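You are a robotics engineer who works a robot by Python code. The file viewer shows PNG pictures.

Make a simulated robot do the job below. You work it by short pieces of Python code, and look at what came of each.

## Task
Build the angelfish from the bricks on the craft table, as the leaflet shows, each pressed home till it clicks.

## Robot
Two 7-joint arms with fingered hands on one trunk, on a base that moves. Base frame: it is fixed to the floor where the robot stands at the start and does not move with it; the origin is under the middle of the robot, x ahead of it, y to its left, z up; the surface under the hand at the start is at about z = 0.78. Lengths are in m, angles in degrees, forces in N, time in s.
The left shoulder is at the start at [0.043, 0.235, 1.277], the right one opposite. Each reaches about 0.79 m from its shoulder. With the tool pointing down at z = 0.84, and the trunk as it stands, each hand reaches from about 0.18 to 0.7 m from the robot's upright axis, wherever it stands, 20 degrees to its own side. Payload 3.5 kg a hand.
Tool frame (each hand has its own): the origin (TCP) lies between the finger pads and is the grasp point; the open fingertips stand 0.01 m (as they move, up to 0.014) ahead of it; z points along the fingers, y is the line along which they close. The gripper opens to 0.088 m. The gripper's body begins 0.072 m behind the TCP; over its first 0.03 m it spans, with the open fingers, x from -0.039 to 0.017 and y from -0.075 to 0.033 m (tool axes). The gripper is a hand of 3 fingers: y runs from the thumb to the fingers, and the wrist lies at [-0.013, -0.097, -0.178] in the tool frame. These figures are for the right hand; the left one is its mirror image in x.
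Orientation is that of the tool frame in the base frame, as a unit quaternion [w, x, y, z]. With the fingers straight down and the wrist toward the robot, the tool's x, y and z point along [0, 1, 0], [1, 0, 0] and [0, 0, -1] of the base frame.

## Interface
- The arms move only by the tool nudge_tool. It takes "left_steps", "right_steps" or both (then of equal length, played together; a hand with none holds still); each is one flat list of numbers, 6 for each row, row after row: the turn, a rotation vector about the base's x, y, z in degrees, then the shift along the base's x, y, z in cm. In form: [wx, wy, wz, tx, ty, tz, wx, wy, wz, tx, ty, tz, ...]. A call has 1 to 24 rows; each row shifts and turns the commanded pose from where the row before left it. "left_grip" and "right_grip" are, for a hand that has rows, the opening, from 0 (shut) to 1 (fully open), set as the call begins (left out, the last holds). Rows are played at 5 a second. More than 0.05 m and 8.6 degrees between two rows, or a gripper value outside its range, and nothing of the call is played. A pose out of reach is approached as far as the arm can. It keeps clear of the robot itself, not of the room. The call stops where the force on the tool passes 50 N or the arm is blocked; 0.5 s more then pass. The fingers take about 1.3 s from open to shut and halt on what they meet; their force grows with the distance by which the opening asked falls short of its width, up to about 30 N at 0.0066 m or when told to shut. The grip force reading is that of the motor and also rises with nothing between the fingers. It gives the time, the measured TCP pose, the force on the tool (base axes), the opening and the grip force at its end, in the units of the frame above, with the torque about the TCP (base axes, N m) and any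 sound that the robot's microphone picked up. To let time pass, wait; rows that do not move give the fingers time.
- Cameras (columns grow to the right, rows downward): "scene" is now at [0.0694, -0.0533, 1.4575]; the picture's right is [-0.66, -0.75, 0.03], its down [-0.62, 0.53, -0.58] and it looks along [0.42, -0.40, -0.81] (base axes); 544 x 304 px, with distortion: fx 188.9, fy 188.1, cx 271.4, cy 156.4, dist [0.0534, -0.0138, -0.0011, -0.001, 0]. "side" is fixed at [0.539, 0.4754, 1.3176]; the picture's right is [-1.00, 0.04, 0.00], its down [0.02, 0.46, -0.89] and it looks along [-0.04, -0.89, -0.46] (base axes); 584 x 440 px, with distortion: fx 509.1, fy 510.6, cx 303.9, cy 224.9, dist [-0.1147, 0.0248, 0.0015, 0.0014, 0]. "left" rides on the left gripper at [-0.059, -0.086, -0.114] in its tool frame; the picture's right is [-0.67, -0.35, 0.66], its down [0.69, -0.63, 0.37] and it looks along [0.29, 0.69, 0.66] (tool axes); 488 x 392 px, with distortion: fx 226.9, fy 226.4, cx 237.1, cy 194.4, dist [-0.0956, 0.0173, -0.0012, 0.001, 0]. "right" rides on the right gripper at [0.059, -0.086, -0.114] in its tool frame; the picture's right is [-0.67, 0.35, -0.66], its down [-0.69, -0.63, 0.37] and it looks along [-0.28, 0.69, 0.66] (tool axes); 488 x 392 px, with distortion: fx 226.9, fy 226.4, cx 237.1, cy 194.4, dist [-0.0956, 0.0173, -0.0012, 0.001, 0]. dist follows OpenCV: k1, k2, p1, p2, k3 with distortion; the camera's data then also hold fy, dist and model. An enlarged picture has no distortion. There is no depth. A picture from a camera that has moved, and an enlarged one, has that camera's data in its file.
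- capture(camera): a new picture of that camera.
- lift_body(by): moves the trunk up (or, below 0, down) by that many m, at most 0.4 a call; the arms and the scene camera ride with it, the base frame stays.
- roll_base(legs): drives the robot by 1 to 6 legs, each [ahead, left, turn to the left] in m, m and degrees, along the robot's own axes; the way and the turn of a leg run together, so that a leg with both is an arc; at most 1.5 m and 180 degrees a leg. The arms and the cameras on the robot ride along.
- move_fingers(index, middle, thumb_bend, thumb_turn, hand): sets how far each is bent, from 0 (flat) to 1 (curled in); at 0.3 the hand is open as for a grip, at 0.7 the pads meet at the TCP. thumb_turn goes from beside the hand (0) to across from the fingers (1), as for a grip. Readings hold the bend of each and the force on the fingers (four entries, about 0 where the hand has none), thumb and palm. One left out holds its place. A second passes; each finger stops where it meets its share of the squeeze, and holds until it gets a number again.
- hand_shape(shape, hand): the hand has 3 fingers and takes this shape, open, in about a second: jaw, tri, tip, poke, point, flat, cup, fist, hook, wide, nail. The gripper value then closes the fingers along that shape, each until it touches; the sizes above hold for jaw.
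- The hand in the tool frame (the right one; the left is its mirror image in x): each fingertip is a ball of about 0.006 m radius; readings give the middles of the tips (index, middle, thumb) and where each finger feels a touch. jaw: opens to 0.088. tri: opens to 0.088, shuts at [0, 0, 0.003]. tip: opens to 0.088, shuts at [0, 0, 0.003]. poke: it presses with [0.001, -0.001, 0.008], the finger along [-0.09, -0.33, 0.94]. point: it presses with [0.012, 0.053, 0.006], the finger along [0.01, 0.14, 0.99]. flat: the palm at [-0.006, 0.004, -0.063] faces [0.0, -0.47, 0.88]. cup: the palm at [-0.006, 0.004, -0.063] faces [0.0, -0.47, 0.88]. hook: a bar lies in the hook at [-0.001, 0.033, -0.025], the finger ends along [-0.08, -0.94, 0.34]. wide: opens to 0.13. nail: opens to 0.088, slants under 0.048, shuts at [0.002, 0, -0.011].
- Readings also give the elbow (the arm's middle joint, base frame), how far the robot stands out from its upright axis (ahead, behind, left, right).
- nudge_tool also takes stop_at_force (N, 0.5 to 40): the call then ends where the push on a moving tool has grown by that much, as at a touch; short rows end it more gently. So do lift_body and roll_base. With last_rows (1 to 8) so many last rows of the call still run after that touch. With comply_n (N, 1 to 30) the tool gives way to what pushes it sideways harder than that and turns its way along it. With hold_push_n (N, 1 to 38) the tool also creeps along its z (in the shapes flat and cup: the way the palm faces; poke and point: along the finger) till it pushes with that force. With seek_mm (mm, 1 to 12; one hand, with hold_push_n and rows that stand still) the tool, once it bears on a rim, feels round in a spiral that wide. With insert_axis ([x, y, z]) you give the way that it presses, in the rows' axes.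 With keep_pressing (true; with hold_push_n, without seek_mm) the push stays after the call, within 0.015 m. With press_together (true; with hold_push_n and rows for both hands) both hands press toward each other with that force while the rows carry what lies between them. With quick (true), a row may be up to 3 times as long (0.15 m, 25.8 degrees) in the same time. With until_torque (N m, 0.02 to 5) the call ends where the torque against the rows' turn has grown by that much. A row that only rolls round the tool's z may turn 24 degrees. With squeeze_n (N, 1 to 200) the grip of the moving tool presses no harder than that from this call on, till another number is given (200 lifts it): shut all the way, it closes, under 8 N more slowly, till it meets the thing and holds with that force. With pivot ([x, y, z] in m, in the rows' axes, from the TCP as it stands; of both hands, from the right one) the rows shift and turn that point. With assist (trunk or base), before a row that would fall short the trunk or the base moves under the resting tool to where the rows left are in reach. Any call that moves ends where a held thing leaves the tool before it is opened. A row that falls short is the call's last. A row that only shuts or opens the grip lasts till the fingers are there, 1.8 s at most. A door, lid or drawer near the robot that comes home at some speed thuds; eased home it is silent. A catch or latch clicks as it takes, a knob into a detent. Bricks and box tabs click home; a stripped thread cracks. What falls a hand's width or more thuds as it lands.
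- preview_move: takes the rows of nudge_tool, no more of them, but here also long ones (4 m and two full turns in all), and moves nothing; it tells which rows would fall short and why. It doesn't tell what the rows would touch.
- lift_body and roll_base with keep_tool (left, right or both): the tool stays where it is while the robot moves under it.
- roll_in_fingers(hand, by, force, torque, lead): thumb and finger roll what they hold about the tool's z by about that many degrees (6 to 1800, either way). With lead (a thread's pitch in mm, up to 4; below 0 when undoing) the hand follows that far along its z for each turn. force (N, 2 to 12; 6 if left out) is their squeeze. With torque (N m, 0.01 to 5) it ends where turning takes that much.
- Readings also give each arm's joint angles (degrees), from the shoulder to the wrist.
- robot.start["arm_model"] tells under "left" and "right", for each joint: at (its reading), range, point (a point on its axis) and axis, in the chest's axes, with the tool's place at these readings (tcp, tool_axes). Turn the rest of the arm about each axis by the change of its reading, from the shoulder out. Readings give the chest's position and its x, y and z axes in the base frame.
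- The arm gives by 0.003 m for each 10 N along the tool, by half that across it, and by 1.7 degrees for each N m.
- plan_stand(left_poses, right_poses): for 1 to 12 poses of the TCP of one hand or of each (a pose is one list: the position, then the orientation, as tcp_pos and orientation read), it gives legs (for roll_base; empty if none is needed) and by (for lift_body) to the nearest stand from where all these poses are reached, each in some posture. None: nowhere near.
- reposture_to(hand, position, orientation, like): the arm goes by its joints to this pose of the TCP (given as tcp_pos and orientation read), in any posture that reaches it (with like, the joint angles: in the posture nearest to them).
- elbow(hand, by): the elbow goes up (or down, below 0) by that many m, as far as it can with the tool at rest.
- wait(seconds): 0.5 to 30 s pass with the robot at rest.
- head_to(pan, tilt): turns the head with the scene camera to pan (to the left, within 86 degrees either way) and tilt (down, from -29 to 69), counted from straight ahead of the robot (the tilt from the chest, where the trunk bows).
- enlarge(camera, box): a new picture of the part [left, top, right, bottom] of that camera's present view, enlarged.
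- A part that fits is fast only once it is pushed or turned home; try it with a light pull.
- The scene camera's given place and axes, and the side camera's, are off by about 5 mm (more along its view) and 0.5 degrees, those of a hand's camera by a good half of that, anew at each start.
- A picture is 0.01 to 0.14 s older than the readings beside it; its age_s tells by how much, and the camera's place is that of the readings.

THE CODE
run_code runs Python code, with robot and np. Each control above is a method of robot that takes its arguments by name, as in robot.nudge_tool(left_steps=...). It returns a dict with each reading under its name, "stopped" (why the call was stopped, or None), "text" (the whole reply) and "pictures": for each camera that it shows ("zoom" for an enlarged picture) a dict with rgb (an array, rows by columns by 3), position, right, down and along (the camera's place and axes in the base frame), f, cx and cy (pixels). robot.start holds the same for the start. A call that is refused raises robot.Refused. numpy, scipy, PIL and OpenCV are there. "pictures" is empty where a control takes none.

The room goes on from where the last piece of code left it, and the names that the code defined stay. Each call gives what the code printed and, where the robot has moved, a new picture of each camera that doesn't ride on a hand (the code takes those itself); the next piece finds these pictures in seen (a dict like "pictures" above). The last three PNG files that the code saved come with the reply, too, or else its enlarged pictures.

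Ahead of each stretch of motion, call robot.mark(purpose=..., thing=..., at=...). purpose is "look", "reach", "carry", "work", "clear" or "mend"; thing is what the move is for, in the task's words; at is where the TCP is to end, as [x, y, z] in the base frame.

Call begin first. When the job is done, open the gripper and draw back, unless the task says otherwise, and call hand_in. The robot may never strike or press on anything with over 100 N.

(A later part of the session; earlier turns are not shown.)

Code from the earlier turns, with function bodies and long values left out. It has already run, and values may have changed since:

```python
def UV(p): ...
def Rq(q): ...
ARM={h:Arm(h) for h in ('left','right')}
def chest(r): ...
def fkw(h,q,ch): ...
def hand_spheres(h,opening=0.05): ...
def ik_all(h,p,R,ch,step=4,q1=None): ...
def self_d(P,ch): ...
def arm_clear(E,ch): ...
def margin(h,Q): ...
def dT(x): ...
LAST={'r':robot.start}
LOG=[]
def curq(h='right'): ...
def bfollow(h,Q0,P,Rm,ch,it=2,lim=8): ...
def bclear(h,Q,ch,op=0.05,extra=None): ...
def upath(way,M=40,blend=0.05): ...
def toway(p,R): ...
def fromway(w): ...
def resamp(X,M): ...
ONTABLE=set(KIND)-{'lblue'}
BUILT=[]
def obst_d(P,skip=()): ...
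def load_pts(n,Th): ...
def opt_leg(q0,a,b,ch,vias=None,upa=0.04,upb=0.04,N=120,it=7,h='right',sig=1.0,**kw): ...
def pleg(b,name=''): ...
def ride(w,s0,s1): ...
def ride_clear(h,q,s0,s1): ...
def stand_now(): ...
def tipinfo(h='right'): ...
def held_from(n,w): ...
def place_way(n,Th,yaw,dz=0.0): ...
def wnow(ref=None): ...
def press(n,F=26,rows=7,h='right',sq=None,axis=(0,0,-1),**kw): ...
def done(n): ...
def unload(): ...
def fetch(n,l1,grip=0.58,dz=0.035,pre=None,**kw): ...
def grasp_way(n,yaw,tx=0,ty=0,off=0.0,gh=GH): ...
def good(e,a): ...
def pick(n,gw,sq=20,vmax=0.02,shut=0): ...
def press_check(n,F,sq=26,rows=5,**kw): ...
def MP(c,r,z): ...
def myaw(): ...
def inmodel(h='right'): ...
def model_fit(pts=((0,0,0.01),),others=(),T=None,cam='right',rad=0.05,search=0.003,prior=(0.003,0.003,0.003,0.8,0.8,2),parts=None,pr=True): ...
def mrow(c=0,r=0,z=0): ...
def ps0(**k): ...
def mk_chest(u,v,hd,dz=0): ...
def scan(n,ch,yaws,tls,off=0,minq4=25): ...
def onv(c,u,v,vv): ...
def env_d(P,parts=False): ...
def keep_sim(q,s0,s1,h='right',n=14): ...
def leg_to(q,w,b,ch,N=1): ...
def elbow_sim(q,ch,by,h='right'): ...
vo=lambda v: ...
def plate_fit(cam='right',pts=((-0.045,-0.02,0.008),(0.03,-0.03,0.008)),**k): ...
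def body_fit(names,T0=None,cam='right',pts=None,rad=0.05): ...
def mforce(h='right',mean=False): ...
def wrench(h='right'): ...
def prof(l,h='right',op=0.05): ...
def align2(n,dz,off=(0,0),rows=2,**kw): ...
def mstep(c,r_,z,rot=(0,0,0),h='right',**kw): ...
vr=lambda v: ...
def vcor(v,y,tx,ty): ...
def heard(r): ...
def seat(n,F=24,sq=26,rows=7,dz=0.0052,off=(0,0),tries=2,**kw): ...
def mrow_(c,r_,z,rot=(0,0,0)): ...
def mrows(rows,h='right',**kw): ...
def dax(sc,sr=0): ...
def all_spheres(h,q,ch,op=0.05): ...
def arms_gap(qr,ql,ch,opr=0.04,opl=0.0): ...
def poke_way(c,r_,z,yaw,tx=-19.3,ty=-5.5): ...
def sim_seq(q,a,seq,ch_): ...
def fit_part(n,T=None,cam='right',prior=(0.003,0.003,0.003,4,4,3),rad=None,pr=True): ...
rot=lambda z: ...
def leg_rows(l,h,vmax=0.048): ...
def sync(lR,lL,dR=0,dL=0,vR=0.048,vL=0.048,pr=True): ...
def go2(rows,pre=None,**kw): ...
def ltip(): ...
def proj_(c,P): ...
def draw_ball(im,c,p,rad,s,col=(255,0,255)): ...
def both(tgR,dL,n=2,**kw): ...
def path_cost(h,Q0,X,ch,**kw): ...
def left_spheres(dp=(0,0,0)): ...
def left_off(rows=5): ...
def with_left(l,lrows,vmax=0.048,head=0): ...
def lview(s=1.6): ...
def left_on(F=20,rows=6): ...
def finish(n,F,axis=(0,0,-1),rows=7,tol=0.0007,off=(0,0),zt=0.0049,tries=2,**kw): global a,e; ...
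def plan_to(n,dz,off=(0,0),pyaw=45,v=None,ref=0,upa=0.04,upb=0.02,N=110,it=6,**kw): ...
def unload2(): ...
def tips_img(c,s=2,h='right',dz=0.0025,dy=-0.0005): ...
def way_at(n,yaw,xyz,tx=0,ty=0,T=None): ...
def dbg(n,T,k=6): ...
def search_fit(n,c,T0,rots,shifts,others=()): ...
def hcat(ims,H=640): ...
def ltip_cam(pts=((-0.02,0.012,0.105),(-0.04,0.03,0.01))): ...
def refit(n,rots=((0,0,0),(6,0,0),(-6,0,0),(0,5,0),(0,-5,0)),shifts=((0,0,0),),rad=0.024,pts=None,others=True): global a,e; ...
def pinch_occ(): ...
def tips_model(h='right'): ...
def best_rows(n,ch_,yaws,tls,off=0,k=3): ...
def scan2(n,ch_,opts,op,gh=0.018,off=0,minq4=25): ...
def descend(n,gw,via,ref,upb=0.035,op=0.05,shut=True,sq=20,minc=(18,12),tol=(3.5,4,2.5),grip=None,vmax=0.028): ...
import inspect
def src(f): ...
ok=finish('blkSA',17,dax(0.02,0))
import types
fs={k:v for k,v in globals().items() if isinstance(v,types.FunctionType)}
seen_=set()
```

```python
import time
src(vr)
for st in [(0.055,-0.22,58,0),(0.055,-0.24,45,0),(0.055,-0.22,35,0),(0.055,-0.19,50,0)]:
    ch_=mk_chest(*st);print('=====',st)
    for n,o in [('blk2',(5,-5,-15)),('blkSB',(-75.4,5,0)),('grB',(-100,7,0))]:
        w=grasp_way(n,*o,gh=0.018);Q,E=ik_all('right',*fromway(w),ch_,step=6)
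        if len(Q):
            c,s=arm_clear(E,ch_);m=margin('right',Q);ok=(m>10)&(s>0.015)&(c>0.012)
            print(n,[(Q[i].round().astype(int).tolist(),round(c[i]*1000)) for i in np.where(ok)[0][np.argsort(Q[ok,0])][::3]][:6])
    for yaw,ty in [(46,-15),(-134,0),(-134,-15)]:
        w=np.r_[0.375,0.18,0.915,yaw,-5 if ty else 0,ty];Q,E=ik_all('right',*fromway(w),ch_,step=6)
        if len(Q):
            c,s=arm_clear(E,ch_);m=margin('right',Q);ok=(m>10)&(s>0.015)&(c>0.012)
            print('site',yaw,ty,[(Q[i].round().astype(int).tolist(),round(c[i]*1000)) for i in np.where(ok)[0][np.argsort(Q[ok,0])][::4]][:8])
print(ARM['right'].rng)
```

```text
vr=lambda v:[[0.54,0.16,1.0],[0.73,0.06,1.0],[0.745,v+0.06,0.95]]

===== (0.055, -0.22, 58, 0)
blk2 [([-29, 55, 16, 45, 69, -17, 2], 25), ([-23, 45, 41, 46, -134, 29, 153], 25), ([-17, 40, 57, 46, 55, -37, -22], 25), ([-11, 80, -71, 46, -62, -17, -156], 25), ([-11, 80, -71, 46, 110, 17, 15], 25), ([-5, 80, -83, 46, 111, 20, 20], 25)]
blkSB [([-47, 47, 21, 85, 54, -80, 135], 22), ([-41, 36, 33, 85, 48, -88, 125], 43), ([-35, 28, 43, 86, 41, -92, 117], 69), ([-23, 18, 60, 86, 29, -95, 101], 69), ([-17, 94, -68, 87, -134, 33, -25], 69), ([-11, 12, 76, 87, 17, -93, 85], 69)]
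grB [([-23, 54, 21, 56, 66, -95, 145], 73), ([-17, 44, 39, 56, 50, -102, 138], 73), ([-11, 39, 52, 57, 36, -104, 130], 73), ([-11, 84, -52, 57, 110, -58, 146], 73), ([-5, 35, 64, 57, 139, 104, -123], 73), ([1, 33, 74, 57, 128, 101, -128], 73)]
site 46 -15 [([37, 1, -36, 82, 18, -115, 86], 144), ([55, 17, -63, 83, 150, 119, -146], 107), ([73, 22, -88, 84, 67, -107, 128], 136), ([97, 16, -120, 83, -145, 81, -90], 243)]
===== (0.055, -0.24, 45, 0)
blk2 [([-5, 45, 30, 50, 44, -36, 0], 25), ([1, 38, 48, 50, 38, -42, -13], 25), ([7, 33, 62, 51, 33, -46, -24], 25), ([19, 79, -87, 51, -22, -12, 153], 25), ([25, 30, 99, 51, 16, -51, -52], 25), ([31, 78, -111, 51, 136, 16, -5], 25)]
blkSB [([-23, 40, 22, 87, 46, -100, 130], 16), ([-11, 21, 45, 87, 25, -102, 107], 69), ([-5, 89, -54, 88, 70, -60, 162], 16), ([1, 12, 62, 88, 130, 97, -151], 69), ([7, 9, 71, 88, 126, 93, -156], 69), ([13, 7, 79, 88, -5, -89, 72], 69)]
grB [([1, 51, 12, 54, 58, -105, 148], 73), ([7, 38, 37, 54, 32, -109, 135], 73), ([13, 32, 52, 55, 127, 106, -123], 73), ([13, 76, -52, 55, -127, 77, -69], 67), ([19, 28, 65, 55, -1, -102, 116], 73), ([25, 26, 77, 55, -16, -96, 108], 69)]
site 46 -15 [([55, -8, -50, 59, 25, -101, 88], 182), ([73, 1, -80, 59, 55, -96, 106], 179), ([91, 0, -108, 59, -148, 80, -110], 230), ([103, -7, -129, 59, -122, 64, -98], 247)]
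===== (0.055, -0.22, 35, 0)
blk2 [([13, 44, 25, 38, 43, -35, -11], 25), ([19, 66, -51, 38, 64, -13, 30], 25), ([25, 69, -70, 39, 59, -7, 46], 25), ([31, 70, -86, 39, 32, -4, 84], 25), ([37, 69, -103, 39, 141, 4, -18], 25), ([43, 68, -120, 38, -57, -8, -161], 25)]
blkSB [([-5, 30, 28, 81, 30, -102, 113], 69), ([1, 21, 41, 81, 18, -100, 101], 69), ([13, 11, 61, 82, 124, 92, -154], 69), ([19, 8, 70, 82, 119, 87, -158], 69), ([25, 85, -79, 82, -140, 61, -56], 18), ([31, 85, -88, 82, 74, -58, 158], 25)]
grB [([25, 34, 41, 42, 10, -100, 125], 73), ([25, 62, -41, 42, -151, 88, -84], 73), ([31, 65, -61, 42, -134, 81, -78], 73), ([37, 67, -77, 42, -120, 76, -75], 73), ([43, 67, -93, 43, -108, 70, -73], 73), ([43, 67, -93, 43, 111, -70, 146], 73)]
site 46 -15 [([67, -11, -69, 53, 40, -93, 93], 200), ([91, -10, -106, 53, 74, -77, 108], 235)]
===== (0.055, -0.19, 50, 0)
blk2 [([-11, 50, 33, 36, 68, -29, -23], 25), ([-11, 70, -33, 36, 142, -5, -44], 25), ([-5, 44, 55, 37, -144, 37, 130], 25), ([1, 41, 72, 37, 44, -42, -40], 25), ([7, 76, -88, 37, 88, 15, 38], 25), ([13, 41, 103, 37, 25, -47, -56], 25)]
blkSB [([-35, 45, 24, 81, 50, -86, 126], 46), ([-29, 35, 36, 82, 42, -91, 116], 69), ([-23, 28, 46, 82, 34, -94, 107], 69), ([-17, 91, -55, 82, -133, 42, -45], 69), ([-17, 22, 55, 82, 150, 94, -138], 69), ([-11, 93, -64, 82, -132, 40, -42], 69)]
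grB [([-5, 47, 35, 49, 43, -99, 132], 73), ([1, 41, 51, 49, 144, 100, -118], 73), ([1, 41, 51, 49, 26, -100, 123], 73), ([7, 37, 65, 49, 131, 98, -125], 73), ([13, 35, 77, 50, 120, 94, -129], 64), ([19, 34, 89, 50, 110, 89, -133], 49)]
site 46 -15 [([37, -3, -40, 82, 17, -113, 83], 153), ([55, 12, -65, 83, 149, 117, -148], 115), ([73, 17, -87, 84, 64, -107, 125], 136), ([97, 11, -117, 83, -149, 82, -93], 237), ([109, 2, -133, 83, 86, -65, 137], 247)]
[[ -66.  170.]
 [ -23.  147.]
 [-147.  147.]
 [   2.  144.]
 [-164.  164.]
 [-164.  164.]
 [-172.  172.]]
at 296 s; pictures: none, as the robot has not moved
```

```python
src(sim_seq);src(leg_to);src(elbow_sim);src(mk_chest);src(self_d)
print(LAST['r']['stands out'])
def pst(w,ch_,k=4,cm=0.012,n=8):
    Q,E=ik_all('right',*fromway(w),ch_,step=6)
    if not len(Q): return 'unreach'
    c,s=arm_clear(E,ch_);m=margin('right',Q);ok=(m>8)&(s>0.015)&(c>cm)
    return [(Q[i].round().astype(int).tolist(),round(c[i]*1000)) for i in np.where(ok)[0][np.argsort(Q[ok,0])][::k]][:n]
for st in [(0.055,-0.18,58,0),(0.058,-0.20,64,0)]:
    ch_=mk_chest(*st);print('=====',st)
    for n,o in [('blk2',(5,-5,-15)),('blkSB',(-75.4,5,0)),('grB',(-100,7,0))]:
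        print(n,pst(grasp_way(n,*o,gh=0.018),ch_,k=3))
    for yaw,tx,ty,z in [(46,-5,-15,0.915),(-134,5,0,0.934)]:
        print('site',yaw,pst(np.r_[0.38,0.172,z,yaw,tx,ty],ch_,k=2,n=12))
```

```text
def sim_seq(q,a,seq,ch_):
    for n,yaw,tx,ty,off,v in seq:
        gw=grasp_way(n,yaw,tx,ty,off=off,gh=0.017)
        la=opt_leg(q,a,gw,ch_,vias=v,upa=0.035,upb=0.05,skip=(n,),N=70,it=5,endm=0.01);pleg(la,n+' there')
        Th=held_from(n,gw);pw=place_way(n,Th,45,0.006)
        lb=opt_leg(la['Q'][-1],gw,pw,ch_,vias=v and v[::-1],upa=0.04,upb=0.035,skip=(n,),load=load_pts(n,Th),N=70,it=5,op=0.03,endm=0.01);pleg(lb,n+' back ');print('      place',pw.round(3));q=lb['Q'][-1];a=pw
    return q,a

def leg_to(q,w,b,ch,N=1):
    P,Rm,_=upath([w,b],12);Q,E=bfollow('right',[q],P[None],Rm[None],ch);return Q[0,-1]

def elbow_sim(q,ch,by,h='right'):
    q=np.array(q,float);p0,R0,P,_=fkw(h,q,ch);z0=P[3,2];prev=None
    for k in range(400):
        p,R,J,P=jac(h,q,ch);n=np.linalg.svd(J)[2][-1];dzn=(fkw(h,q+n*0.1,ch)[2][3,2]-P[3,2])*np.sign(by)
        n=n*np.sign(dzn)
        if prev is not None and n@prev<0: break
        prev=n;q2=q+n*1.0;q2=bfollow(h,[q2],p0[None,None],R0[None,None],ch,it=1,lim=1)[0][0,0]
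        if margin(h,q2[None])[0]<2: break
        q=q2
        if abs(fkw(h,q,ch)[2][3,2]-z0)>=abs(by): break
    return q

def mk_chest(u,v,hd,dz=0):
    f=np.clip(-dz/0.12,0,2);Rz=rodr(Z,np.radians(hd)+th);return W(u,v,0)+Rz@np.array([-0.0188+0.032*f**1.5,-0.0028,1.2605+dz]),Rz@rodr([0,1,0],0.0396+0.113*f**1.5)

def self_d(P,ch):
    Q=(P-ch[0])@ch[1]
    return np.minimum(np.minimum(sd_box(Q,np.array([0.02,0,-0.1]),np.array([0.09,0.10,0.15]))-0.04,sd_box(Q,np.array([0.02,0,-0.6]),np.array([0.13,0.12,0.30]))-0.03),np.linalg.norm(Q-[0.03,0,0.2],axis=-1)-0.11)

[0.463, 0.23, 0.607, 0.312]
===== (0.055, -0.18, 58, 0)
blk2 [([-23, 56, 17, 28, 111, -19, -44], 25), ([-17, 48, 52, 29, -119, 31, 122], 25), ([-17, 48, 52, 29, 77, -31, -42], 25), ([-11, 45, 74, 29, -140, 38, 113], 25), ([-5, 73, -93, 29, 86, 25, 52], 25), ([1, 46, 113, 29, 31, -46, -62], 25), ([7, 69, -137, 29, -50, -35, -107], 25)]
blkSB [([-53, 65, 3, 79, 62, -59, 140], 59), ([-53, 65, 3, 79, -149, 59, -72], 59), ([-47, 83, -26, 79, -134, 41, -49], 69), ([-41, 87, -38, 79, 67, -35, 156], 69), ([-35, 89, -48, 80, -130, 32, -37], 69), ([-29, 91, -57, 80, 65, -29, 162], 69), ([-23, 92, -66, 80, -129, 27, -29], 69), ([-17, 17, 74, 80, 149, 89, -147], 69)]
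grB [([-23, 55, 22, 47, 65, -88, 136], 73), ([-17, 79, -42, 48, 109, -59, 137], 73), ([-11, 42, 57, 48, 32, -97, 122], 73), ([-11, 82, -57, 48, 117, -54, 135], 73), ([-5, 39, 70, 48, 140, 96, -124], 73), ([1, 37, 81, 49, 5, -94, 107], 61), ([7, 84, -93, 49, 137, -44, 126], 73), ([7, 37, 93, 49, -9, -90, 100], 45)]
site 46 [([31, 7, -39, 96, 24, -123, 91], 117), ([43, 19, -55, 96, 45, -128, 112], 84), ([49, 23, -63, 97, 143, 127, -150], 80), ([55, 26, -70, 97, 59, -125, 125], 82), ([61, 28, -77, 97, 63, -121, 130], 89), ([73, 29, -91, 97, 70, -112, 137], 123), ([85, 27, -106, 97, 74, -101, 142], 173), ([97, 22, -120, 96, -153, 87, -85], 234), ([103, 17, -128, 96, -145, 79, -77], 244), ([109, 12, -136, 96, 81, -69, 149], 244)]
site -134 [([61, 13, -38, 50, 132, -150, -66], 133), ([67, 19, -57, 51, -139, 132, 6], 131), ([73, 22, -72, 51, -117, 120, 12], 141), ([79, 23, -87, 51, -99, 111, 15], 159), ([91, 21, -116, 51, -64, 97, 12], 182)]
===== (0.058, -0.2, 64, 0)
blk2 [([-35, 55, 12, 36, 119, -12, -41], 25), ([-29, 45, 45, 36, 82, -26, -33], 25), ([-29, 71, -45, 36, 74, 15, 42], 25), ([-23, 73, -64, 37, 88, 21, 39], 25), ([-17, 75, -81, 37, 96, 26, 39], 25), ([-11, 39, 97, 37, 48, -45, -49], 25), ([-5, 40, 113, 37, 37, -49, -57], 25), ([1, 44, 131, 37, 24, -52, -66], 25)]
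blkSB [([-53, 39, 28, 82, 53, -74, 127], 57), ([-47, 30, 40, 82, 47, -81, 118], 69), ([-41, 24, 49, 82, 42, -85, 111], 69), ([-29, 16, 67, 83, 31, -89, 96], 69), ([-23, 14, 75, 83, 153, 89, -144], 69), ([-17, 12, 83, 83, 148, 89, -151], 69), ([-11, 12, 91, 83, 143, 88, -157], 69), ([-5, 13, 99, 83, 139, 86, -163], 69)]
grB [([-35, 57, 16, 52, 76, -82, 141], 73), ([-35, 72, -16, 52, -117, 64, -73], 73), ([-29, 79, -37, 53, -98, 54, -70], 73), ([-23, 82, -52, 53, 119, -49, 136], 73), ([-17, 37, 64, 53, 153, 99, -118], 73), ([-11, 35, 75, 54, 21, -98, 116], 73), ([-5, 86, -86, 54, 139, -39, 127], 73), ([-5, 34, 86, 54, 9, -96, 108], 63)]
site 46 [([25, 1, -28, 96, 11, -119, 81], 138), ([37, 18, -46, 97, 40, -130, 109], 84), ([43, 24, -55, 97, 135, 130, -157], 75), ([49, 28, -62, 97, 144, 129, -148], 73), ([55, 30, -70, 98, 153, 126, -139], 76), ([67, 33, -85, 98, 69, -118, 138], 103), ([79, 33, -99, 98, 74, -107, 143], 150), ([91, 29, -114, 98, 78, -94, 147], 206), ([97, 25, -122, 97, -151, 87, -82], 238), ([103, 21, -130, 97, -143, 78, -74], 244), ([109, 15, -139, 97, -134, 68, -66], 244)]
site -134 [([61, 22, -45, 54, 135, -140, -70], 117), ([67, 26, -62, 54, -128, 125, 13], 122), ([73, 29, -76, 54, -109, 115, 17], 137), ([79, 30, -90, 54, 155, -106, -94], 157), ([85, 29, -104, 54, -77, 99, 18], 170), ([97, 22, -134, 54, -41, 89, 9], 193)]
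at 296 s; pictures: none, as the robot has not moved
```

```python
X1=(0.056,-0.195,62,0);chX=mk_chest(*X1);ch0=chest(LAST['r']);s0=stand_now();print(s0)
w0=wnow(46)
wr=np.r_[0.40,0.10,1.0,46,0,0]
lr=opt_leg(curq(),w0,wr,ch0,upa=0.04,upb=0,skip=('blkSA',),N=40,it=3);pleg(lr,'retract')
w1=ride(wr,s0,X1);print(w1.round(3),ride_clear('right',lr['Q'][-1],s0,X1),ride_clear('left',curq('left'),s0,X1))
t0=time.time()
res={}
for y in (5,365):
    gw=grasp_way('blk2',5,-5,-15,gh=0.018);gw[3]=y
    v=[[0.36,-0.1,1.03],[0.42,-0.42,1.02],[0.68,-0.56,0.95]]
    la=opt_leg(lr['Q'][-1],w1,gw,chX,vias=v,upa=0,upb=0.05,skip=('blk2',),N=100,it=7,op=0.042,endm=0.01);pleg(la,'there %d'%y)
    Th=held_from('blk2',gw);pw=place_way('blk2',Th,y+41,0.026)
    lb=opt_leg(la['Q'][-1],gw,pw,chX,vias=[[0.68,-0.56,0.95],[0.42,-0.42,1.02],[0.38,-0.05,1.02]],upa=0.05,upb=0.02,skip=('blk2',),load=load_pts('blk2',Th),N=100,it=7,op=0.03,endm=0.01);pleg(lb,'  back');print(pw.round(3))
    res[y]=(la,lb,pw)
print(time.time()-t0)
```

```text
[ 0.0026  0.0003 11.3556  0.    ]
retract cost 0.13 arm/hand/self/joint/err/viol/len [203 139 145  29   0   0  13] qend [ 86  38 -91 115  62 -68  95]
[ 0.231  0.176  1.    96.644  0.     0.   ] [178. 139.] [350. 424.]
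there 5 cost 10.94 arm/hand/self/joint/err/viol/len [ 25   9  21   0 118   0 108] qend [-32  56  10  34 -68  13 132]
  back cost 11.60 arm/hand/self/joint/err/viol/len [  25   17 -101    0   67    6  109] qend [  22  -20  -11   96  -15 -104   54]
[  0.374   0.182   0.944  45.965  -4.979 -14.95 ]
there 365 cost 4.16 arm/hand/self/joint/err/viol/len [ 25  17  81   2  10   0 165] qend [   5   70 -140   35  -40  -39 -110]
  back cost 11.35 arm/hand/self/joint/err/viol/len [ 22  17  19   0 123   0 110] qend [  69   29  -81  117  110 -164 -172]
[  0.374   0.182   0.944 405.965  -4.979 -14.95 ]
16.394171237945557
at 296 s; pictures: none, as the robot has not moved
```

```python
def prof2(l,ch_,op=0.04,st=3):
    X,L=resamp(l['X'][None],46);c,hc,s,m=bclear('right',l['Q'],ch_,op)
    for i in list(range(0,46,st)): print(i,X[0,i].round(2),l['Q'][i].round().astype(int),round(c[i]*1000),round(hc[i]*1000),round(s[i]*1000),round(m[i]))
np.set_printoptions(suppress=True,linewidth=200)
prof2(res[5][0],chX);print();prof2(res[365][0],chX);print();prof2(res[365][1],chX)
```

```text
0 [ 0.23  0.18  1.   96.64  0.    0.  ] [ 86  38 -91 115  63 -68  95] 182 303 149 29
3 [ 0.25  0.13  0.99 89.23 -0.1   0.15] [ 83  43 -92 124  59 -77 109] 168 282 119 20
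6 [ 0.28  0.08  0.98 80.65 -0.29  0.19] [ 79  48 -95 135  57 -89 124] 153 245 78 9
9 [ 0.3   0.02  0.97 71.16 -0.6   0.04] [  83   52 -108  144   53  -98  146] 169 206 42 0
12 [ 0.33 -0.05  0.96 61.15 -1.07 -0.41] [  92   46 -129  144   48 -102  172] 197 154 36 0
15 [ 0.36 -0.12  0.96 51.05 -1.76 -1.28] [  65   60 -123  144   39 -118  172] 102 87 30 0
18 [ 0.38 -0.2   0.95 41.38 -2.7  -2.71] [  41   74 -122  144   17 -120  172] 80 38 48 0
21 [ 0.4  -0.29  0.95 32.43 -3.87 -4.79] [  25   88 -126  144   -2 -117  172] 121 25 109 0
24 [ 0.43 -0.37  0.95 23.95 -5.14 -7.46] [-65  98 -41 144 -19 -98 171] 134 61 149 0
27 [  0.47  -0.45   0.95  14.68  -6.04 -10.15] [-66  94 -35 142 -10 -97 172] 120 65 157 0
30 [  0.54  -0.5    0.94   5.51  -6.27 -12.23] [-66  94 -27 127  -3 -81 172] 118 21 237 0
33 [  0.61  -0.54   0.92  -1.35  -6.02 -13.6 ] [-66  98 -23 110  -1 -60 172] 89 10 329 0
36 [  0.67  -0.56   0.9   -4.08  -5.63 -14.43] [-66  99 -23  95  -6 -42 172] 115 27 329 0
39 [  0.72  -0.59   0.87  -1.99  -5.31 -14.85] [-61  92 -23  80 -17 -27 169] 74 66 328 3
42 [  0.76  -0.62   0.84   2.99  -5.08 -14.98] [-47  76 -19  57 -44  -8 162] 38 32 315 10
45 [  0.77  -0.63   0.8    5.    -5.   -15.  ] [-32  56  10  34 -68  13 132] 25 17 283 32

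0 [ 0.23  0.18  1.   96.64  0.    0.  ] [ 86  38 -91 115  63 -68  95] 182 303 149 29
3 [  0.25   0.14   1.   109.27   0.05   0.36] [ 85  46 -92 120  61 -56  78] 178 277 133 24
6 [  0.27   0.11   1.   124.33   0.04   0.7 ] [ 86  55 -97 125  65 -41  54] 189 249 118 19
9 [  0.29   0.06   1.   141.66  -0.1    0.96] [  93   63 -109  128   84  -25   13] 201 219 120 16
12 [  0.31  -0.     1.   161.01  -0.45   1.05] [  88   72 -107  130  120  -33  -39] 171 188 132 14
15 [  0.34  -0.07   0.99 182.01  -1.12   0.83] [  81   81 -103  132  134  -51  -66] 142 146 87 12
18 [  0.37  -0.15   0.98 204.23  -2.26   0.08] [  77   90 -106  136  137  -67  -86] 118 97 90 8
21 [  0.41  -0.25   0.97 227.14  -3.99  -1.41] [  71  101 -111  140  130  -82 -105] 96 56 158 4
24 [  0.44  -0.35   0.95 250.27  -5.9   -3.38] [  63  110 -118  142  112  -89 -125] 80 27 204 2
27 [  0.47  -0.42   0.94 273.23  -6.89  -4.79] [  55  116 -124  142   87  -88 -143] 78 20 219 2
30 [  0.51  -0.47   0.94 295.47  -7.07  -5.69] [  49  119 -130  139   59  -81 -157] 81 25 239 5
33 [  0.55  -0.5    0.93 316.46  -6.75  -6.48] [  44  121 -135  133   30  -70 -166] 92 37 270 6
36 [  0.59  -0.54   0.92 335.77  -6.19  -7.64] [  40  117 -139  121    3  -59 -165] 111 61 320 7
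39 [  0.66  -0.57   0.89 352.51  -5.59 -10.13] [  34  104 -143   98  -21  -52 -149] 89 45 333 4
42 [  0.73  -0.61   0.85 361.33  -5.19 -13.15] [  22   88 -142   69  -32  -48 -129] 46 47 336 5
45 [  0.77  -0.63   0.8  365.    -5.   -15.  ] [   5   70 -140   35  -40  -39 -110] 25 17 313 7

0 [  0.77  -0.63   0.8  365.    -5.   -15.  ] [   5   70 -140   35  -41  -39 -109] 25 17 313 7
3 [  0.76  -0.62   0.84 365.84  -5.19 -15.03] [  15   82 -141   55  -38  -46 -121] 29 30 332 6
6 [  0.73  -0.6    0.88 368.83  -5.86 -15.13] [  25   95 -142   77  -36  -53 -136] 44 50 338 5
9 [  0.68  -0.58   0.92 372.47  -6.61 -14.94] [  31  108 -143   96  -36  -59 -150] 61 70 330 4
12 [  0.61  -0.55   0.94 376.1   -7.23 -14.06] [  31  116 -143  112  -37  -69 -158] 76 89 321 4
15 [  0.53  -0.52   0.95 379.27  -7.64 -12.43] [  23  114 -145  125  -33  -90 -157] 91 96 276 2
18 [  0.46  -0.48   0.95 382.21  -8.2  -10.69] [  16  104 -145  137  -22 -115 -155] 127 108 194 2
21 [  0.42  -0.4    0.95 384.79  -9.12  -9.72] [  19   90 -147  144    0 -143 -149] 149 94 136 0
24 [  0.4   -0.31   0.96 387.   -10.14  -9.52] [  29   76 -143  144   33 -164 -136] 77 47 99 0
27 [  0.4   -0.22   0.97 389.11 -10.94  -9.74] [  30   69 -114  144   51 -164 -153] 44 38 42 0
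30 [  0.4   -0.14   0.97 391.32 -11.37 -10.22] [  25   65  -83  144   65 -164 -172] 26 47 30 0
33 [  0.39  -0.05   0.98 393.83 -11.22 -10.92] [  33   63  -75  144   76 -164 -172] 33 59 48 0
36 [  0.39   0.02   0.98 396.8  -10.29 -11.84] [  66   48  -89  136  103 -164 -166] 94 133 62 0
39 [  0.39   0.09   0.97 400.14  -8.63 -12.95] [  66   40  -83  127  106 -164 -172] 95 162 92 0
42 [  0.38   0.14   0.97 403.6   -6.51 -14.13] [  69   33  -81  121  110 -164 -172] 111 195 102 0
45 [  0.37   0.18   0.94 405.96  -4.98 -14.95] [  69   29  -81  117  110 -164 -172] 117 211 102 0
at 296 s; pictures: none, as the robot has not moved
```

```python
res={}
vo_=[[0.48,0.07,1.09],[0.62,-0.22,1.13],[0.72,-0.50,1.04]]
for y in (5,365):
    gw=grasp_way('blk2',5,-5,-15,gh=0.018);gw[3]=y
    la=opt_leg(lr['Q'][-1],w1,gw,chX,vias=vo_,upa=0,upb=0.05,skip=('blk2',),N=100,it=7,op=0.042,endm=0.01);pleg(la,'there %d'%y)
    Th=held_from('blk2',gw);pw=place_way('blk2',Th,y+41,0.026)
    lb=opt_leg(la['Q'][-1],gw,pw,chX,vias=vo_[::-1],upa=0.05,upb=0.02,skip=('blk2',),load=load_pts('blk2',Th),N=100,it=7,op=0.03,endm=0.01);pleg(lb,'  back');print(pw.round(3))
    res[y]=(la,lb,pw)
prof2(res[5][0],chX);print();prof2(res[5][1],chX);print();prof2(res[365][0],chX);print();prof2(res[365][1],chX)
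```

```text
there 5 cost 2.67 arm/hand/self/joint/err/viol/len [ 25  17 148   8   3   0 116] qend [   4   71 -134   35  117   38   49]
  back cost 3.17 arm/hand/self/joint/err/viol/len [ 25  17 143   0   6   0 110] qend [  69   31  -81   98   73 -121  136]
[  0.374   0.182   0.944  45.965  -4.979 -14.95 ]
there 365 cost 23.04 arm/hand/self/joint/err/viol/len [ 39 -10 149   0 299   0 178] qend [ -31   79  -50   52  -58  -17 -165]
  back cost 17.33 arm/hand/self/joint/err/viol/len [ -9 -25 101   0 172   0 108] qend [  69   29  -81  117  110 -164 -172]
[  0.374   0.182   0.944 405.965  -4.979 -14.95 ]
0 [ 0.23  0.18  1.   96.64  0.    0.  ] [ 86  38 -91 115  63 -68  95] 182 303 149 29
3 [ 0.28  0.16  1.01 92.1  -0.46 -0.42] [ 85  47 -91 121  62 -69  98] 180 269 150 23
6 [ 0.33  0.13  1.02 86.8  -1.02 -1.  ] [ 84  58 -92 127  60 -69  99] 186 227 149 17
9 [ 0.39  0.1   1.03 80.88 -1.66 -1.81] [ 82  70 -92 132  59 -67  97] 190 172 156 12
12 [ 0.46  0.06  1.04 74.6  -2.36 -2.92] [ 81  85 -93 135  58 -62  93] 178 113 170 9
15 [ 0.53  0.    1.05 68.34 -3.07 -4.43] [ 79 100 -94 136  58 -55  85] 154 57 196 8
18 [ 0.59 -0.06  1.06 62.59 -3.71 -6.36] [ 77 114 -97 135  58 -45  73] 142 21 231 9
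21 [ 0.64 -0.14  1.07 57.75 -4.09 -8.47] [ 74 128 -99 132  60 -34  59] 137 41 270 12
24 [  0.68  -0.23   1.07  53.17  -4.   -10.06] [  67  137 -102  126   64  -20   43] 133 77 292 10
27 [  0.71  -0.32   1.05  47.83  -3.49 -10.72] [  49  138 -102  116   73    1   27] 128 86 288 9
30 [  0.74  -0.4    1.03  41.44  -2.84 -10.82] [  34  133 -105  104   67   19   30] 125 61 299 14
33 [  0.76  -0.48   1.    33.66  -2.48 -10.98] [  33  124 -118   90   70   31   29] 111 39 313 23
36 [  0.77  -0.54   0.95  24.34  -2.86 -11.88] [  31  111 -130   78   84   41   28] 69 26 328 17
39 [  0.77  -0.59   0.9   14.7   -3.8  -13.31] [  22   96 -136   66  100   47   31] 42 21 338 11
42 [  0.77  -0.62   0.85   6.89  -4.76 -14.67] [  12   83 -136   53  113   43   39] 28 19 333 11
45 [  0.77  -0.63   0.8    5.    -5.   -15.  ] [   4   71 -134   35  117   38   49] 25 17 314 13

0 [  0.77  -0.63   0.8    5.    -5.   -15.  ] [   4   71 -134   35  117   38   49] 25 17 314 13
3 [  0.77  -0.61   0.84   8.14  -5.25 -14.73] [  13   83 -136   53  114   44   36] 32 20 333 11
6 [  0.77  -0.58   0.89  14.7   -5.76 -14.16] [  23   95 -137   67  106   48   25] 48 22 338 10
9 [  0.77  -0.54   0.94  22.5   -6.28 -13.48] [  33  109 -134   79   94   44   19] 71 27 330 13
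12 [  0.76  -0.49   1.    31.01  -6.7  -12.73] [  39  124 -124   90   81   33   19] 104 37 313 23
15 [  0.75  -0.42   1.04  39.54  -6.89 -11.96] [  37  134 -111  101   69   25   25] 127 54 296 13
18 [  0.73  -0.35   1.08  47.48  -6.87 -11.24] [ 33 141 -96 112  63  18  32] 139 78 284 6
21 [  0.7   -0.27   1.1   54.4   -6.84 -10.61] [ 30 144 -83 121  64  10  37] 159 110 275 3
24 [  0.66  -0.19   1.12  59.66  -7.03 -10.12] [ 44 141 -77 130  70 -11  41] 163 88 282 6
27 [ 0.61 -0.11  1.11 62.23 -7.68 -9.9 ] [ 58 130 -77 138  59 -34  65] 166 63 238 6
30 [  0.56  -0.05   1.09  61.81  -8.41 -10.11] [ 61 113 -75 143  54 -59  89] 173 53 193 1
33 [  0.51   0.01   1.06  59.31  -8.6  -10.78] [ 62  90 -74 142  58 -86 108] 183 73 160 2
36 [  0.47   0.06   1.03  55.85  -8.01 -11.8 ] [  65   70  -77  135   64 -107  122] 144 96 143 9
39 [  0.43   0.11   1.    52.12  -6.99 -12.97] [  68   54  -79  123   70 -118  132] 115 124 154 21
42 [  0.4    0.15   0.97  48.58  -5.85 -14.11] [  69   41  -80  110   73 -122  136] 108 156 181 34
45 [  0.37   0.18   0.94  45.96  -4.98 -14.95] [  69   31  -81   98   73 -121  136] 113 177 191 36

0 [ 0.23  0.18  1.   96.64  0.    0.  ] [ 86  38 -91 115  63 -68  95] 182 303 149 29
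3 [  0.3    0.15   1.02 107.95  -0.97  -0.63] [ 86  55 -92 121  64 -50  69] 191 240 157 23
6 [  0.38   0.1    1.04 123.82  -1.84  -1.44] [  91   73 -102  121   92  -29   14] 175 172 182 23
9 [  0.45   0.05   1.06 142.44  -2.37  -2.34] [ 82  87 -91 116 139 -46 -45] 143 126 249 25
12 [  0.5   -0.02   1.08 163.23  -2.6   -3.36] [ 77  94 -86 109 161 -73 -71] 146 86 263 3
15 [  0.54  -0.09   1.09 185.81  -2.63  -4.53] [  20   85  -14  102  164 -115  -58] 127 52 279 0
18 [  0.57  -0.16   1.1  209.72  -2.62  -5.92] [   6   87   -2  100  164 -122  -68] 101 36 309 0
21 [  0.59  -0.23   1.1  234.43  -2.75  -7.63] [  -7   92    7   98  164 -127  -84] 84 29 338 0
24 [  0.61  -0.29   1.1  259.4   -3.2   -9.69] [ -22  111    5   97  164 -116 -121] 86 32 323 0
27 [  0.62  -0.34   1.09 284.06  -3.92 -11.99] [ -63   91   53  115  156 -164 -144] 141 58 328 0
30 [  0.64  -0.38   1.08 307.87  -4.81 -14.37] [ -57   77   50  125  132 -164 -172] 94 45 318 0
33 [  0.65  -0.43   1.06 330.35  -5.74 -16.59] [ -54   74   43  142  124 -164 -172] 91 25 233 0
36 [  0.68  -0.48   1.01 351.1   -6.44 -18.15] [ -51   77   25  144  109 -164 -172] 101 18 205 0
39 [  0.72  -0.55   0.93 363.03  -6.24 -17.72] [ -50  108   -9  143   73 -119 -172] 99 -10 186 0
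42 [  0.75  -0.6    0.86 365.    -5.52 -16.13] [ -66  116  -34  103   -4  -49 -172] 95 72 324 0
45 [  0.77  -0.63   0.8  365.    -5.   -15.  ] [ -31   79  -50   52  -58  -17 -165] 39 26 323 7

0 [  0.77  -0.63   0.8  365.    -5.   -15.  ] [ -28   74  -47   41  -88  -13 -142] 28 20 315 30
3 [  0.77  -0.61   0.84 363.77  -5.2  -15.54] [ -37   84  -43   57  -52  -16 -170] 44 24 328 2
6 [  0.76  -0.57   0.88 360.71  -5.73 -16.88] [  -8  101  -86   78  -23  -30 -172] 96 34 337 0
9 [  0.75  -0.52   0.92 357.72  -6.34 -17.99] [  51  104 -147   87  -14  -35 -172] 105 39 332 0
12 [  0.73  -0.46   0.96 355.44  -7.   -18.52] [  52  103 -147   91   -5  -41 -172] 81 53 332 0
15 [  0.71  -0.4    1.   354.19  -7.67 -18.3 ] [  57  101 -147  107   11  -61 -172] 12 15 332 0
18 [  0.69  -0.32   1.04 354.29  -8.32 -17.54] [  84   98 -147  140   55 -106 -172] 83 -10 186 0
21 [  0.67  -0.25   1.07 356.31  -8.86 -16.58] [ 109   95 -147  144   83 -120 -172] 133 17 169 0
24 [  0.64  -0.17   1.1  361.32  -9.2  -15.77] [  93  101 -117  144   97 -135 -172] 154 30 175 0
27 [  0.61  -0.09   1.11 370.68  -9.16 -15.54] [  17   96  -27  142  114 -158 -172] 164 35 182 0
30 [  0.57  -0.02   1.1  382.8   -8.7  -15.83] [  69   76  -68  141  127 -164 -172] 174 92 128 0
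33 [  0.52   0.04   1.07 393.67  -7.95 -16.15] [  73   63  -74  139  124 -164 -172] 158 129 108 0
36 [  0.48   0.09   1.04 400.34  -7.11 -16.08] [  74   52  -77  134  120 -164 -172] 139 158 101 0
39 [  0.44   0.13   1.01 403.71  -6.27 -15.74] [  73   42  -79  128  117 -164 -172] 124 180 103 0
42 [  0.4    0.16   0.98 405.2   -5.51 -15.29] [  71   35  -80  122  114 -164 -172] 118 199 105 0
45 [  0.37   0.18   0.94 405.96  -4.98 -14.95] [  69   29  -81  117  110 -164 -172] 117 211 102 0
at 296 s; pictures: none, as the robot has not moved
```

```python
def simleg(q,a,b,ch_,name,**kw):
    kw=dict(dict(N=70,it=5,endm=0.01),**kw);l=opt_leg(q,a,b,ch_,**kw);pleg(l,name);return l
def ride_ok(q,sa,sb):
    out=[]
    for t in np.linspace(0,1,14):
        ch_=mk_chest(*(np.array(sa)*(1-t)+np.array(sb)*t));p,R,_,_=fkw('right',q,ch_);H=hand_spheres('right',0.04);Y=H[:,:3]@R.T+p
        out.append((obst_d(Y,('blk2','blkSB'))-H[:,3]).min())
    return ride_clear('right',q,sa,sb),round(min(out)*1000)
F0_=np.array(s0)
for C_ in [(0.055,-0.24,35,0),(0.055,-0.27,30,0),(0.055,-0.25,42,0)]:
    chC=mk_chest(*C_);print('====',C_)
    wc=np.r_[0.64,-0.53,0.96,12,-2,-6]
    wf=ride(wc,C_,F0_);print('pre-ride',wf.round(2))
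    l1=simleg(curq(),wnow(46),wf,ch0,'swing',upa=0.04,upb=0,skip=('blkSA',),op=0.042)
    print('   ride',ride_ok(l1['Q'][-1],F0_,C_))
    gw=grasp_way('blk2',5,-5,-15,gh=0.018)
    l2=simleg(l1['Q'][-1],wc,gw,chC,'in',upa=0,upb=0.05,skip=('blk2',),op=0.042,vias=[[0.73,-0.585,0.92]])
    gw=grasp_way('blkSB',-75.4,5,0,gh=0.0165);wc2=np.r_[0.55,-0.55,0.96,-60,0,0];wf2=ride(wc2,C_,F0_)
    l3=simleg(curq(),wnow(46),wf2,ch0,'swing SB',upa=0.04,upb=0,skip=('blkSA',),op=0.042)
    print('   ride',ride_ok(l3['Q'][-1],F0_,C_))
    l4=simleg(l3['Q'][-1],wc2,gw,chC,'in SB',upa=0,upb=0.05,skip=('blkSB',),op=0.05,vias=[[0.6,-0.6,0.9]])
```

```text
==== (0.055, -0.24, 35, 0)
pre-ride [  0.42  -0.5    0.96 -11.64  -2.    -6.  ]
swing cost 0.70 arm/hand/self/joint/err/viol/len [112  46 133  18   0   0  69] qend [  58  113 -105  114   26  -29  103]
   ride (array([-30.,  99.]), 168)
in cost 4.00 arm/hand/self/joint/err/viol/len [-30  17 303  30   0   0  28] qend [ 35  71 -94  44  14  -8 109]
swing SB cost 1.76 arm/hand/self/joint/err/viol/len [113  56 141   1   1   0  78] qend [  61  110 -103  129   72  -86  171]
   ride (array([-23.,  81.]), 169)
in SB cost 4.63 arm/hand/self/joint/err/viol/len [-23  22 269   1   0   0  28] qend [  44   83 -105   84   75  -55  162]
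==== (0.055, -0.27, 30, 0)
pre-ride [ 0.47 -0.43  0.96 -6.64 -2.   -6.  ]
swing cost 0.63 arm/hand/self/joint/err/viol/len [118  41 144  17   0   0  62] qend [  63  104 -101  114   38  -38   97]
   ride (array([-67.,  93.]), 168)
in cost 6.19 arm/hand/self/joint/err/viol/len [-68  17 288  30   0   0  28] qend [ 45  65 -99  44  32 -13  92]
swing SB cost 2.03 arm/hand/self/joint/err/viol/len [103  81 119   0   1   0  75] qend [   0   85  -22  125   85 -121  172]
   ride (array([-92.,  73.]), 169)
in SB cost 9.24 arm/hand/self/joint/err/viol/len [-92  20 242   0   2   0  23] qend [   1   49   -7   81   52 -105  141]
==== (0.055, -0.25, 42, 0)
pre-ride [  0.36  -0.54   0.96 -18.64  -2.    -6.  ]
swing cost 0.76 arm/hand/self/joint/err/viol/len [112  64 123  14   1   0  75] qend [  53  120 -108  117   12  -28  119]
   ride (array([-11.,  95.]), 168)
in cost 3.00 arm/hand/self/joint/err/viol/len [-11  17 319  27   0   0  27] qend [ 27  78 -92  51  -9 -12 140]
swing SB cost 2.12 arm/hand/self/joint/err/viol/len [107 100  79   0   2   0  87] qend [  87  120 -135  131   67  -86  172]
   ride (array([-20.,  81.]), 169)
in SB cost 4.44 arm/hand/self/joint/err/viol/len [-21  22 270   0   0   0  28] qend [  54   86 -128   87   72  -43  171]
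at 296 s; pictures: none, as the robot has not moved
```

```python
last=None
for d in LOG:
    x,y,a=d['robot x, y, heading'];p=UV(np.array([x,y,0]));q=np.array(d['right_joint angles']);key=np.r_[p[:2]*300,a,q]
    if last is None or np.abs(key-last).max()>18:
        print(d['time_s'],np.round([p[0],p[1],a+11.4,d['chest position'][2]-1.261],2),toway(np.array(d['right_tcp_pos']),Rq(d['right_orientation'])).round(2),q.round().astype(int));last=key
```

```text
3.5 [ 0.   0.  11.3  0. ] [ 0.33 -0.4   0.85 -5.02  0.02  0.16] [-38  60   1 120  33 -46  61]
9.4 [ 0.   0.  11.3 -0. ] [  0.59  -0.5    1.01 -17.26   0.08  -0.35] [ 18  74 -10  78  76 -69  49]
11.2 [ 0.06 -0.08 20.2  -0.  ] [ 0.73 -0.48  1.01 -8.55  0.04 -0.25] [ 18  74 -10  78  76 -69  49]
14.9 [ 0.06 -0.08 20.2  -0.12] [ 0.76 -0.48  0.81  1.59 -0.61 -0.52] [ 20  71 -13  70  79 -52  26]
46.0 [-0.   -0.01 11.5  -0.  ] [  0.61  -0.51   0.95 -10.62  -0.38  -0.26] [ 24  66 -15  63  76 -58  28]
51.5 [-0.   -0.01 11.5  -0.  ] [ 0.39  0.17  0.81 44.43  0.05  0.1 ] [ 36   5 -57  79  29 -71  56]
61.2 [-0.   -0.01 11.5  -0.  ] [  0.5   -0.6    0.83  19.17   0.1  -15.81] [  4  65 -11  54 104 -36 -47]
69.0 [-0.   -0.01 11.5  -0.  ] [  0.39   0.17   0.83  46.36  -0.05 -15.52] [ 36   1 -60  81  20 -85  58]
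74.1 [-0.   -0.01 11.5  -0.  ] [ 0.36 -0.01  0.83 12.53  0.41 -0.08] [  8  18 -45 114  18 -96  79]
78.5 [-0.   -0.01 11.5  -0.  ] [ 0.39  0.17  0.85 46.73  0.26  0.51] [ 39   9 -58  87  37 -78  58]
87.1 [-0.   -0.01 11.5  -0.  ] [  0.42  -0.56   0.82  28.12   0.44 -11.92] [  8  90 -63  76  21  16  43]
94.9 [-0.   -0.01 11.5  -0.  ] [  0.37   0.19   0.87  46.39   0.74 -11.25] [ 48   4 -67  86  37 -91  72]
112.4 [ 0.06 -0.18 57.3  -0.  ] [ 0.41  0.14  0.91 45.96  0.46 -0.11] [  32   29  -44  109   45 -111  101]
121.1 [ 0.06 -0.18 57.3  -0.  ] [ 0.4   0.16  0.92 48.01  0.    0.  ] [  88   42 -110  108   60  -76  140]
124.3 [ 0.06 -0.18 57.3  -0.  ] [ 0.75 -0.07  0.91 60.03 -4.61  2.72] [  73   85 -122   80   44   10   64]
126.9 [ 0.06 -0.18 57.3  -0.  ] [ 0.71 -0.13  0.8  79.61  0.39  5.06] [  55   72 -123   59   29   38   52]
133.0 [ 0.06 -0.18 57.3  -0.  ] [ 0.41  0.15  0.88 46.43  0.09  5.38] [  83   42 -113  107   48  -70  146]
140.8 [ 0.06 -0.18 57.3  -0.  ] [  0.74  -0.25   0.87 107.33   4.33 -14.28] [  53   92 -119   70   13   46   18]
143.0 [ 0.06 -0.18 57.3  -0.  ] [  0.74  -0.29   0.8  114.67   5.73 -15.2 ] [  37   80 -114   51   16   58    4]
149.9 [ 0.06 -0.18 57.3   0.  ] [  0.39   0.17   0.89  46.12   4.63 -14.75] [  91   26 -115   93   79  -82  132]
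162.1 [ 0.06 -0.18 57.3   0.  ] [  0.75  -0.32   0.86  89.45   3.11 -11.17] [  40   93 -114   66   24   47   22]
163.3 [ 0.06 -0.18 57.3   0.  ] [  0.75  -0.36   0.8   96.27   5.01 -11.73] [  27   78 -112   41   24   63   13]
170.1 [ 0.06 -0.18 57.3  -0.  ] [  0.42   0.14   0.91  46.56   4.4  -12.24] [  96   34 -120  103   74  -75  135]
178.0 [ 0.06 -0.18 57.3   0.  ] [ 0.35  0.1   0.97 72.44  0.69 -0.06] [  98   49 -117  129   49  -67  131]
180.7 [ 0.   -0.01 11.3   0.  ] [ 0.41 -0.03  0.97 26.35  0.57 -0.01] [  98   49 -117  129   49  -67  131]
182.8 [ 0.   -0.01 11.4   0.  ] [  0.4   -0.18   0.83  43.89   0.07 -10.38] [  69   65 -123  120    2  -51  112]
190.5 [ 0.   -0.01 11.4  -0.  ] [  0.35   0.2    0.89  45.67  -0.27 -11.81] [  85    4 -102   88   58  -79  109]
202.6 [ 0.   -0.01 11.4  -0.  ] [   0.38   -0.46    0.83 -172.95   -0.53  -13.97] [  64   70 -122   62  -70   89  -46]
210.6 [ 0.   -0.01 11.4  -0.  ] [  0.34   0.21   0.91  44.07   0.98 -14.03] [ 77   3 -91  88  60 -93 104]
222.2 [ 0.   -0.01 11.4  -0.  ] [  0.36  -0.31   0.83 101.63  -0.46  -0.8 ] [  68   80 -126   96  -17   37   33]
228.6 [ 0.   -0.01 11.4  -0.  ] [ 0.39  0.17  0.91 44.94  0.67  0.03] [  96   15 -112   95   54  -52  114]
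234.9 [ 0.   -0.01 11.4  -0.  ] [ 0.36 -0.09  0.82  8.35  1.48  9.62] [  55   53 -106  122   22  -77  144]
241.0 [ 0.   -0.01 11.4   0.  ] [ 0.41  0.14  0.92 46.59  2.28  8.39] [  85   27 -101   96   57  -46   93]
249.2 [ 0.   -0.01 11.4   0.  ] [ 0.34 -0.26  0.82 24.8   0.19  0.43] [  42   82 -104  124  -10  -46  121]
268.6 [ 0.   -0.01 11.4   0.  ] [ 0.44  0.12  0.9  46.49  6.8   4.62] [  84   26 -103   89   64  -45   83]
270.0 [ 0.   -0.01 11.4   0.  ] [ 0.44  0.12  0.89 45.32  1.43 22.77] [ 75  32 -98  88  59 -25  76]
271.4 [ 0.   -0.01 11.4   0.  ] [ 0.43  0.13  0.9  46.1  -0.15  8.1 ] [ 76  29 -96  93  50 -45  87]
282.6 [ 0.   -0.01 11.4   0.  ] [ 0.45 -0.39  0.86 12.61  0.08  0.08] [ 38  93 -87 105   5 -18 103]
293.5 [ 0.   -0.01 11.4   0.  ] [ 0.39  0.17  0.93 46.12  0.28  1.02] [ 80  21 -94  97  56 -66  97]
at 296 s; pictures: none, as the robot has not moved
```

```python
wr=np.r_[0.42,-0.05,1.0,30,0,0]
lr=simleg(curq(),wnow(46),wr,ch0,'retract',upa=0.04,upb=0,skip=('blkSA',),N=40,it=3)
qr=lr['Q'][-1]
for by in (-0.08,-0.15,-0.22):
    q=elbow_sim(qr,ch0,by);print('by',by,q.round(),UV(fkw('right',q,ch0)[2][3]).round(2),[np.round(x[0]*1000) for x in bclear('right',q[None],ch0)[:3]])
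for C_ in [(0.055,-0.24,35,0),(0.055,-0.22,42,0)]:
  for by in (-0.12,-0.2):
    q=elbow_sim(qr,ch0,by)
    chC=mk_chest(*C_);print('====',C_,by)
    wc=np.r_[0.64,-0.53,0.96,12,-2,-6]
    wf=ride(wc,C_,F0_);print('pre-ride',wf.round(2))
    l1=simleg(q,wr,wf,ch0,'swing',upa=0,upb=0,op=0.042)
    print('   ride',ride_ok(l1['Q'][-1],F0_,C_))
    gw=grasp_way('blk2',5,-5,-15,gh=0.018)
    l2=simleg(l1['Q'][-1],wc,gw,chC,'in',upa=0,upb=0.05,skip=('blk2',),op=0.042,vias=[[0.73,-0.585,0.92]])
    Th=held_from('blk2',gw);pw=place_way('blk2',Th,46,0.026)
    l3=simleg(l1['Q'][-1],wf,pw,ch0,'to site',upa=0,upb=0.02,op=0.03)
```

```text
retract cost 0.45 arm/hand/self/joint/err/viol/len [203 110 135  13   0   0  26] qend [ 80  63 -93 131  56 -71 105]
by -0.08 [ 57.  60. -68. 131.  62. -84.  94.] [ 0.33 -0.4   1.2 ] [np.float64(228.0), np.float64(110.0), np.float64(139.0)]
by -0.15 [ 42.  52. -49. 130.  65. -96.  86.] [ 0.3  -0.39  1.13] [np.float64(230.0), np.float64(110.0), np.float64(139.0)]
by -0.22 [  30.   40.  -34.  130.   65. -109.   77.] [ 0.26 -0.36  1.06] [np.float64(224.0), np.float64(110.0), np.float64(139.0)]
==== (0.055, -0.24, 35, 0) -0.12
pre-ride [  0.42  -0.5    0.96 -11.64  -2.    -6.  ]
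swing cost 0.51 arm/hand/self/joint/err/viol/len [107  66 139  13   0   0  46] qend [  4 113 -51 113  26 -28 108]
   ride (array([-24.,  99.]), 168)
in cost 4.68 arm/hand/self/joint/err/viol/len [-28  17 302  31   1   0  30] qend [ 22  69 -60  44  47 -14  55]
to site cost 0.74 arm/hand/self/joint/err/viol/len [106  56 108  15   1   0  71] qend [  55    9  -70   98   43 -103   84]
==== (0.055, -0.24, 35, 0) -0.2
pre-ride [  0.42  -0.5    0.96 -11.64  -2.    -6.  ]
swing cost 0.48 arm/hand/self/joint/err/viol/len [ 94  64 139  14   0   0  46] qend [-33  73  18 111  59 -58  56]
   ride (array([-83.,  99.]), 168)
in cost 7.33 arm/hand/self/joint/err/viol/len [-83  17 287  33   0   0  30] qend [ 12  59 -22  43  51 -24  25]
to site cost 0.72 arm/hand/self/joint/err/viol/len [95 53 66 17  1  0 71] qend [  43    2  -60   98   33 -105   69]
==== (0.055, -0.22, 42, 0) -0.12
pre-ride [  0.35  -0.56   0.96 -18.64  -2.    -6.  ]
swing cost 0.63 arm/hand/self/joint/err/viol/len [104  73 139  13   0   0  54] qend [ 20 121 -83 114  -8 -23 143]
   ride (array([34., 83.]), 168)
in cost 1.14 arm/hand/self/joint/err/viol/len [ 25  17 317  26   0   0  25] qend [ 16  76 -74  44  -7  -5 124]
to site cost 0.85 arm/hand/self/joint/err/viol/len [104  61 108  14   1   0  78] qend [  62   11  -77   98   47 -101   90]
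==== (0.055, -0.22, 42, 0) -0.2
pre-ride [  0.35  -0.56   0.96 -18.64  -2.    -6.  ]
swing cost 0.59 arm/hand/self/joint/err/viol/len [ 98  94 139  14   1   0  55] qend [-41  53  35 112  64 -65  40]
   ride (array([-42.,  83.]), 168)
in cost 4.66 arm/hand/self/joint/err/viol/len [-42  17 270  25   0   0  30] qend [ -3  57   1  43  56 -24  10]
to site cost 0.79 arm/hand/self/joint/err/viol/len [104  70  61  14   1   0  78] qend [  42    2  -59   98   32 -105   68]
at 296 s; pictures: none, as the robot has not moved
```

```python
def straight(q,ways,ch_,M=30):
    P,Rm,_=upath(ways,M);Q,E=bfollow('right',[q],P[None],Rm[None],ch_);c,hc,s,m=bclear('right',Q[0],ch_,0.042)
    return Q[0,-1],[round(c.min()*1000),round(hc.min()*1000),round(s.min()*1000),round(m.min()),round(E.max()*1000)]
gw=grasp_way('blk2',5,-5,-15,gh=0.018)
for C_ in [(0.055,v,hd,0) for v in (-0.22,-0.20,-0.18) for hd in (40,46,52)]:
    chC=mk_chest(*C_)
    for wc in [np.r_[0.64,-0.50,0.96,15,-2,-6],np.r_[0.66,-0.46,0.96,25,-2,-6]][:1]:
        wf=ride(wc,C_,F0_)
        q1,i1=straight(qr,[wr,(wr+wf)/2+[0.06,0,0,0,0,0],wf],ch0)
        q2,i2=straight(q1,[wc,np.r_[0.75,-0.60,0.90,gw[3:]],gw+[0,0,0.05,0,0,0],gw],chC)
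        print(C_,wf[:4].round(2),i1,q1.round().astype(int),'ride',ride_ok(q1,F0_,C_)[0],i2,q2.round().astype(int))
```

```text
(0.055, -0.22, 40, 0) [  0.38  -0.53   0.96 -13.64] [112, 64, 139, 10, 1] [  57  118 -109  116   14  -26  113] ride [  9. 105.] [9, 17, 314, 28, 1] [ 24  75 -86  43 -21  -5 142]
(0.055, -0.22, 46, 0) [  0.32  -0.56   0.96 -19.64] [108, 88, 139, 7, 1] [  59  124 -119  117   -1  -24  126] ride [31. 91.] [25, 17, 314, 1, 2] [ 13  78 -81  46 -43  -9 171]
(0.055, -0.22, 52, 0) [  0.26  -0.59   0.96 -25.64] [87, 68, 136, 3, 1] [  63  131 -130  117  -14  -22  137] ride [46. 66.] [25, 17, 302, 0, 10] [ -7  78 -59  47 -49  -8 171]
(0.055, -0.2, 40, 0) [  0.37  -0.54   0.96 -13.64] [112, 68, 139, 10, 1] [  58  119 -112  114    8  -22  115] ride [ 26. 105.] [25, 17, 311, 18, 3] [ 17  72 -72  37 -40   1 150]
(0.055, -0.2, 46, 0) [  0.31  -0.58   0.96 -19.64] [91, 84, 139, 6, 1] [  63  126 -124  115   -7  -20  128] ride [45. 79.] [25, 17, 312, 1, 4] [  1  74 -54  40 -62   0 169]
(0.055, -0.2, 52, 0) [  0.25  -0.61   0.96 -25.64] [72, 53, 134, 3, 1] [  68  134 -134  114  -19  -18  137] ride [55. 53.] [25, 17, 297, 0, 42] [-16  70 -29  40 -67   3 162]
(0.055, -0.18, 40, 0) [  0.36  -0.56   0.96 -13.64] [99, 71, 139, 9, 1] [  60  120 -117  112    2  -18  118] ride [42. 93.] [25, 17, 301, 2, 5] [ 10  66 -43  28 -61  11 142]
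(0.055, -0.18, 46, 0) [  0.3   -0.6    0.96 -19.64] [75, 67, 139, 6, 1] [  67  128 -129  112  -12  -16  129] ride [56. 65.] [25, 17, 307, 0, 4] [ -4  66 -25  31 -67  11 143]
(0.055, -0.18, 52, 0) [  0.24  -0.62   0.96 -25.64] [57, 38, 133, 2, 1] [  73  136 -138  111  -23  -14  136] ride [46. 38.] [25, 17, 291, 0, 71] [-16  63  -7  31 -70  13 136]
at 296 s; pictures: none, as the robot has not moved
```

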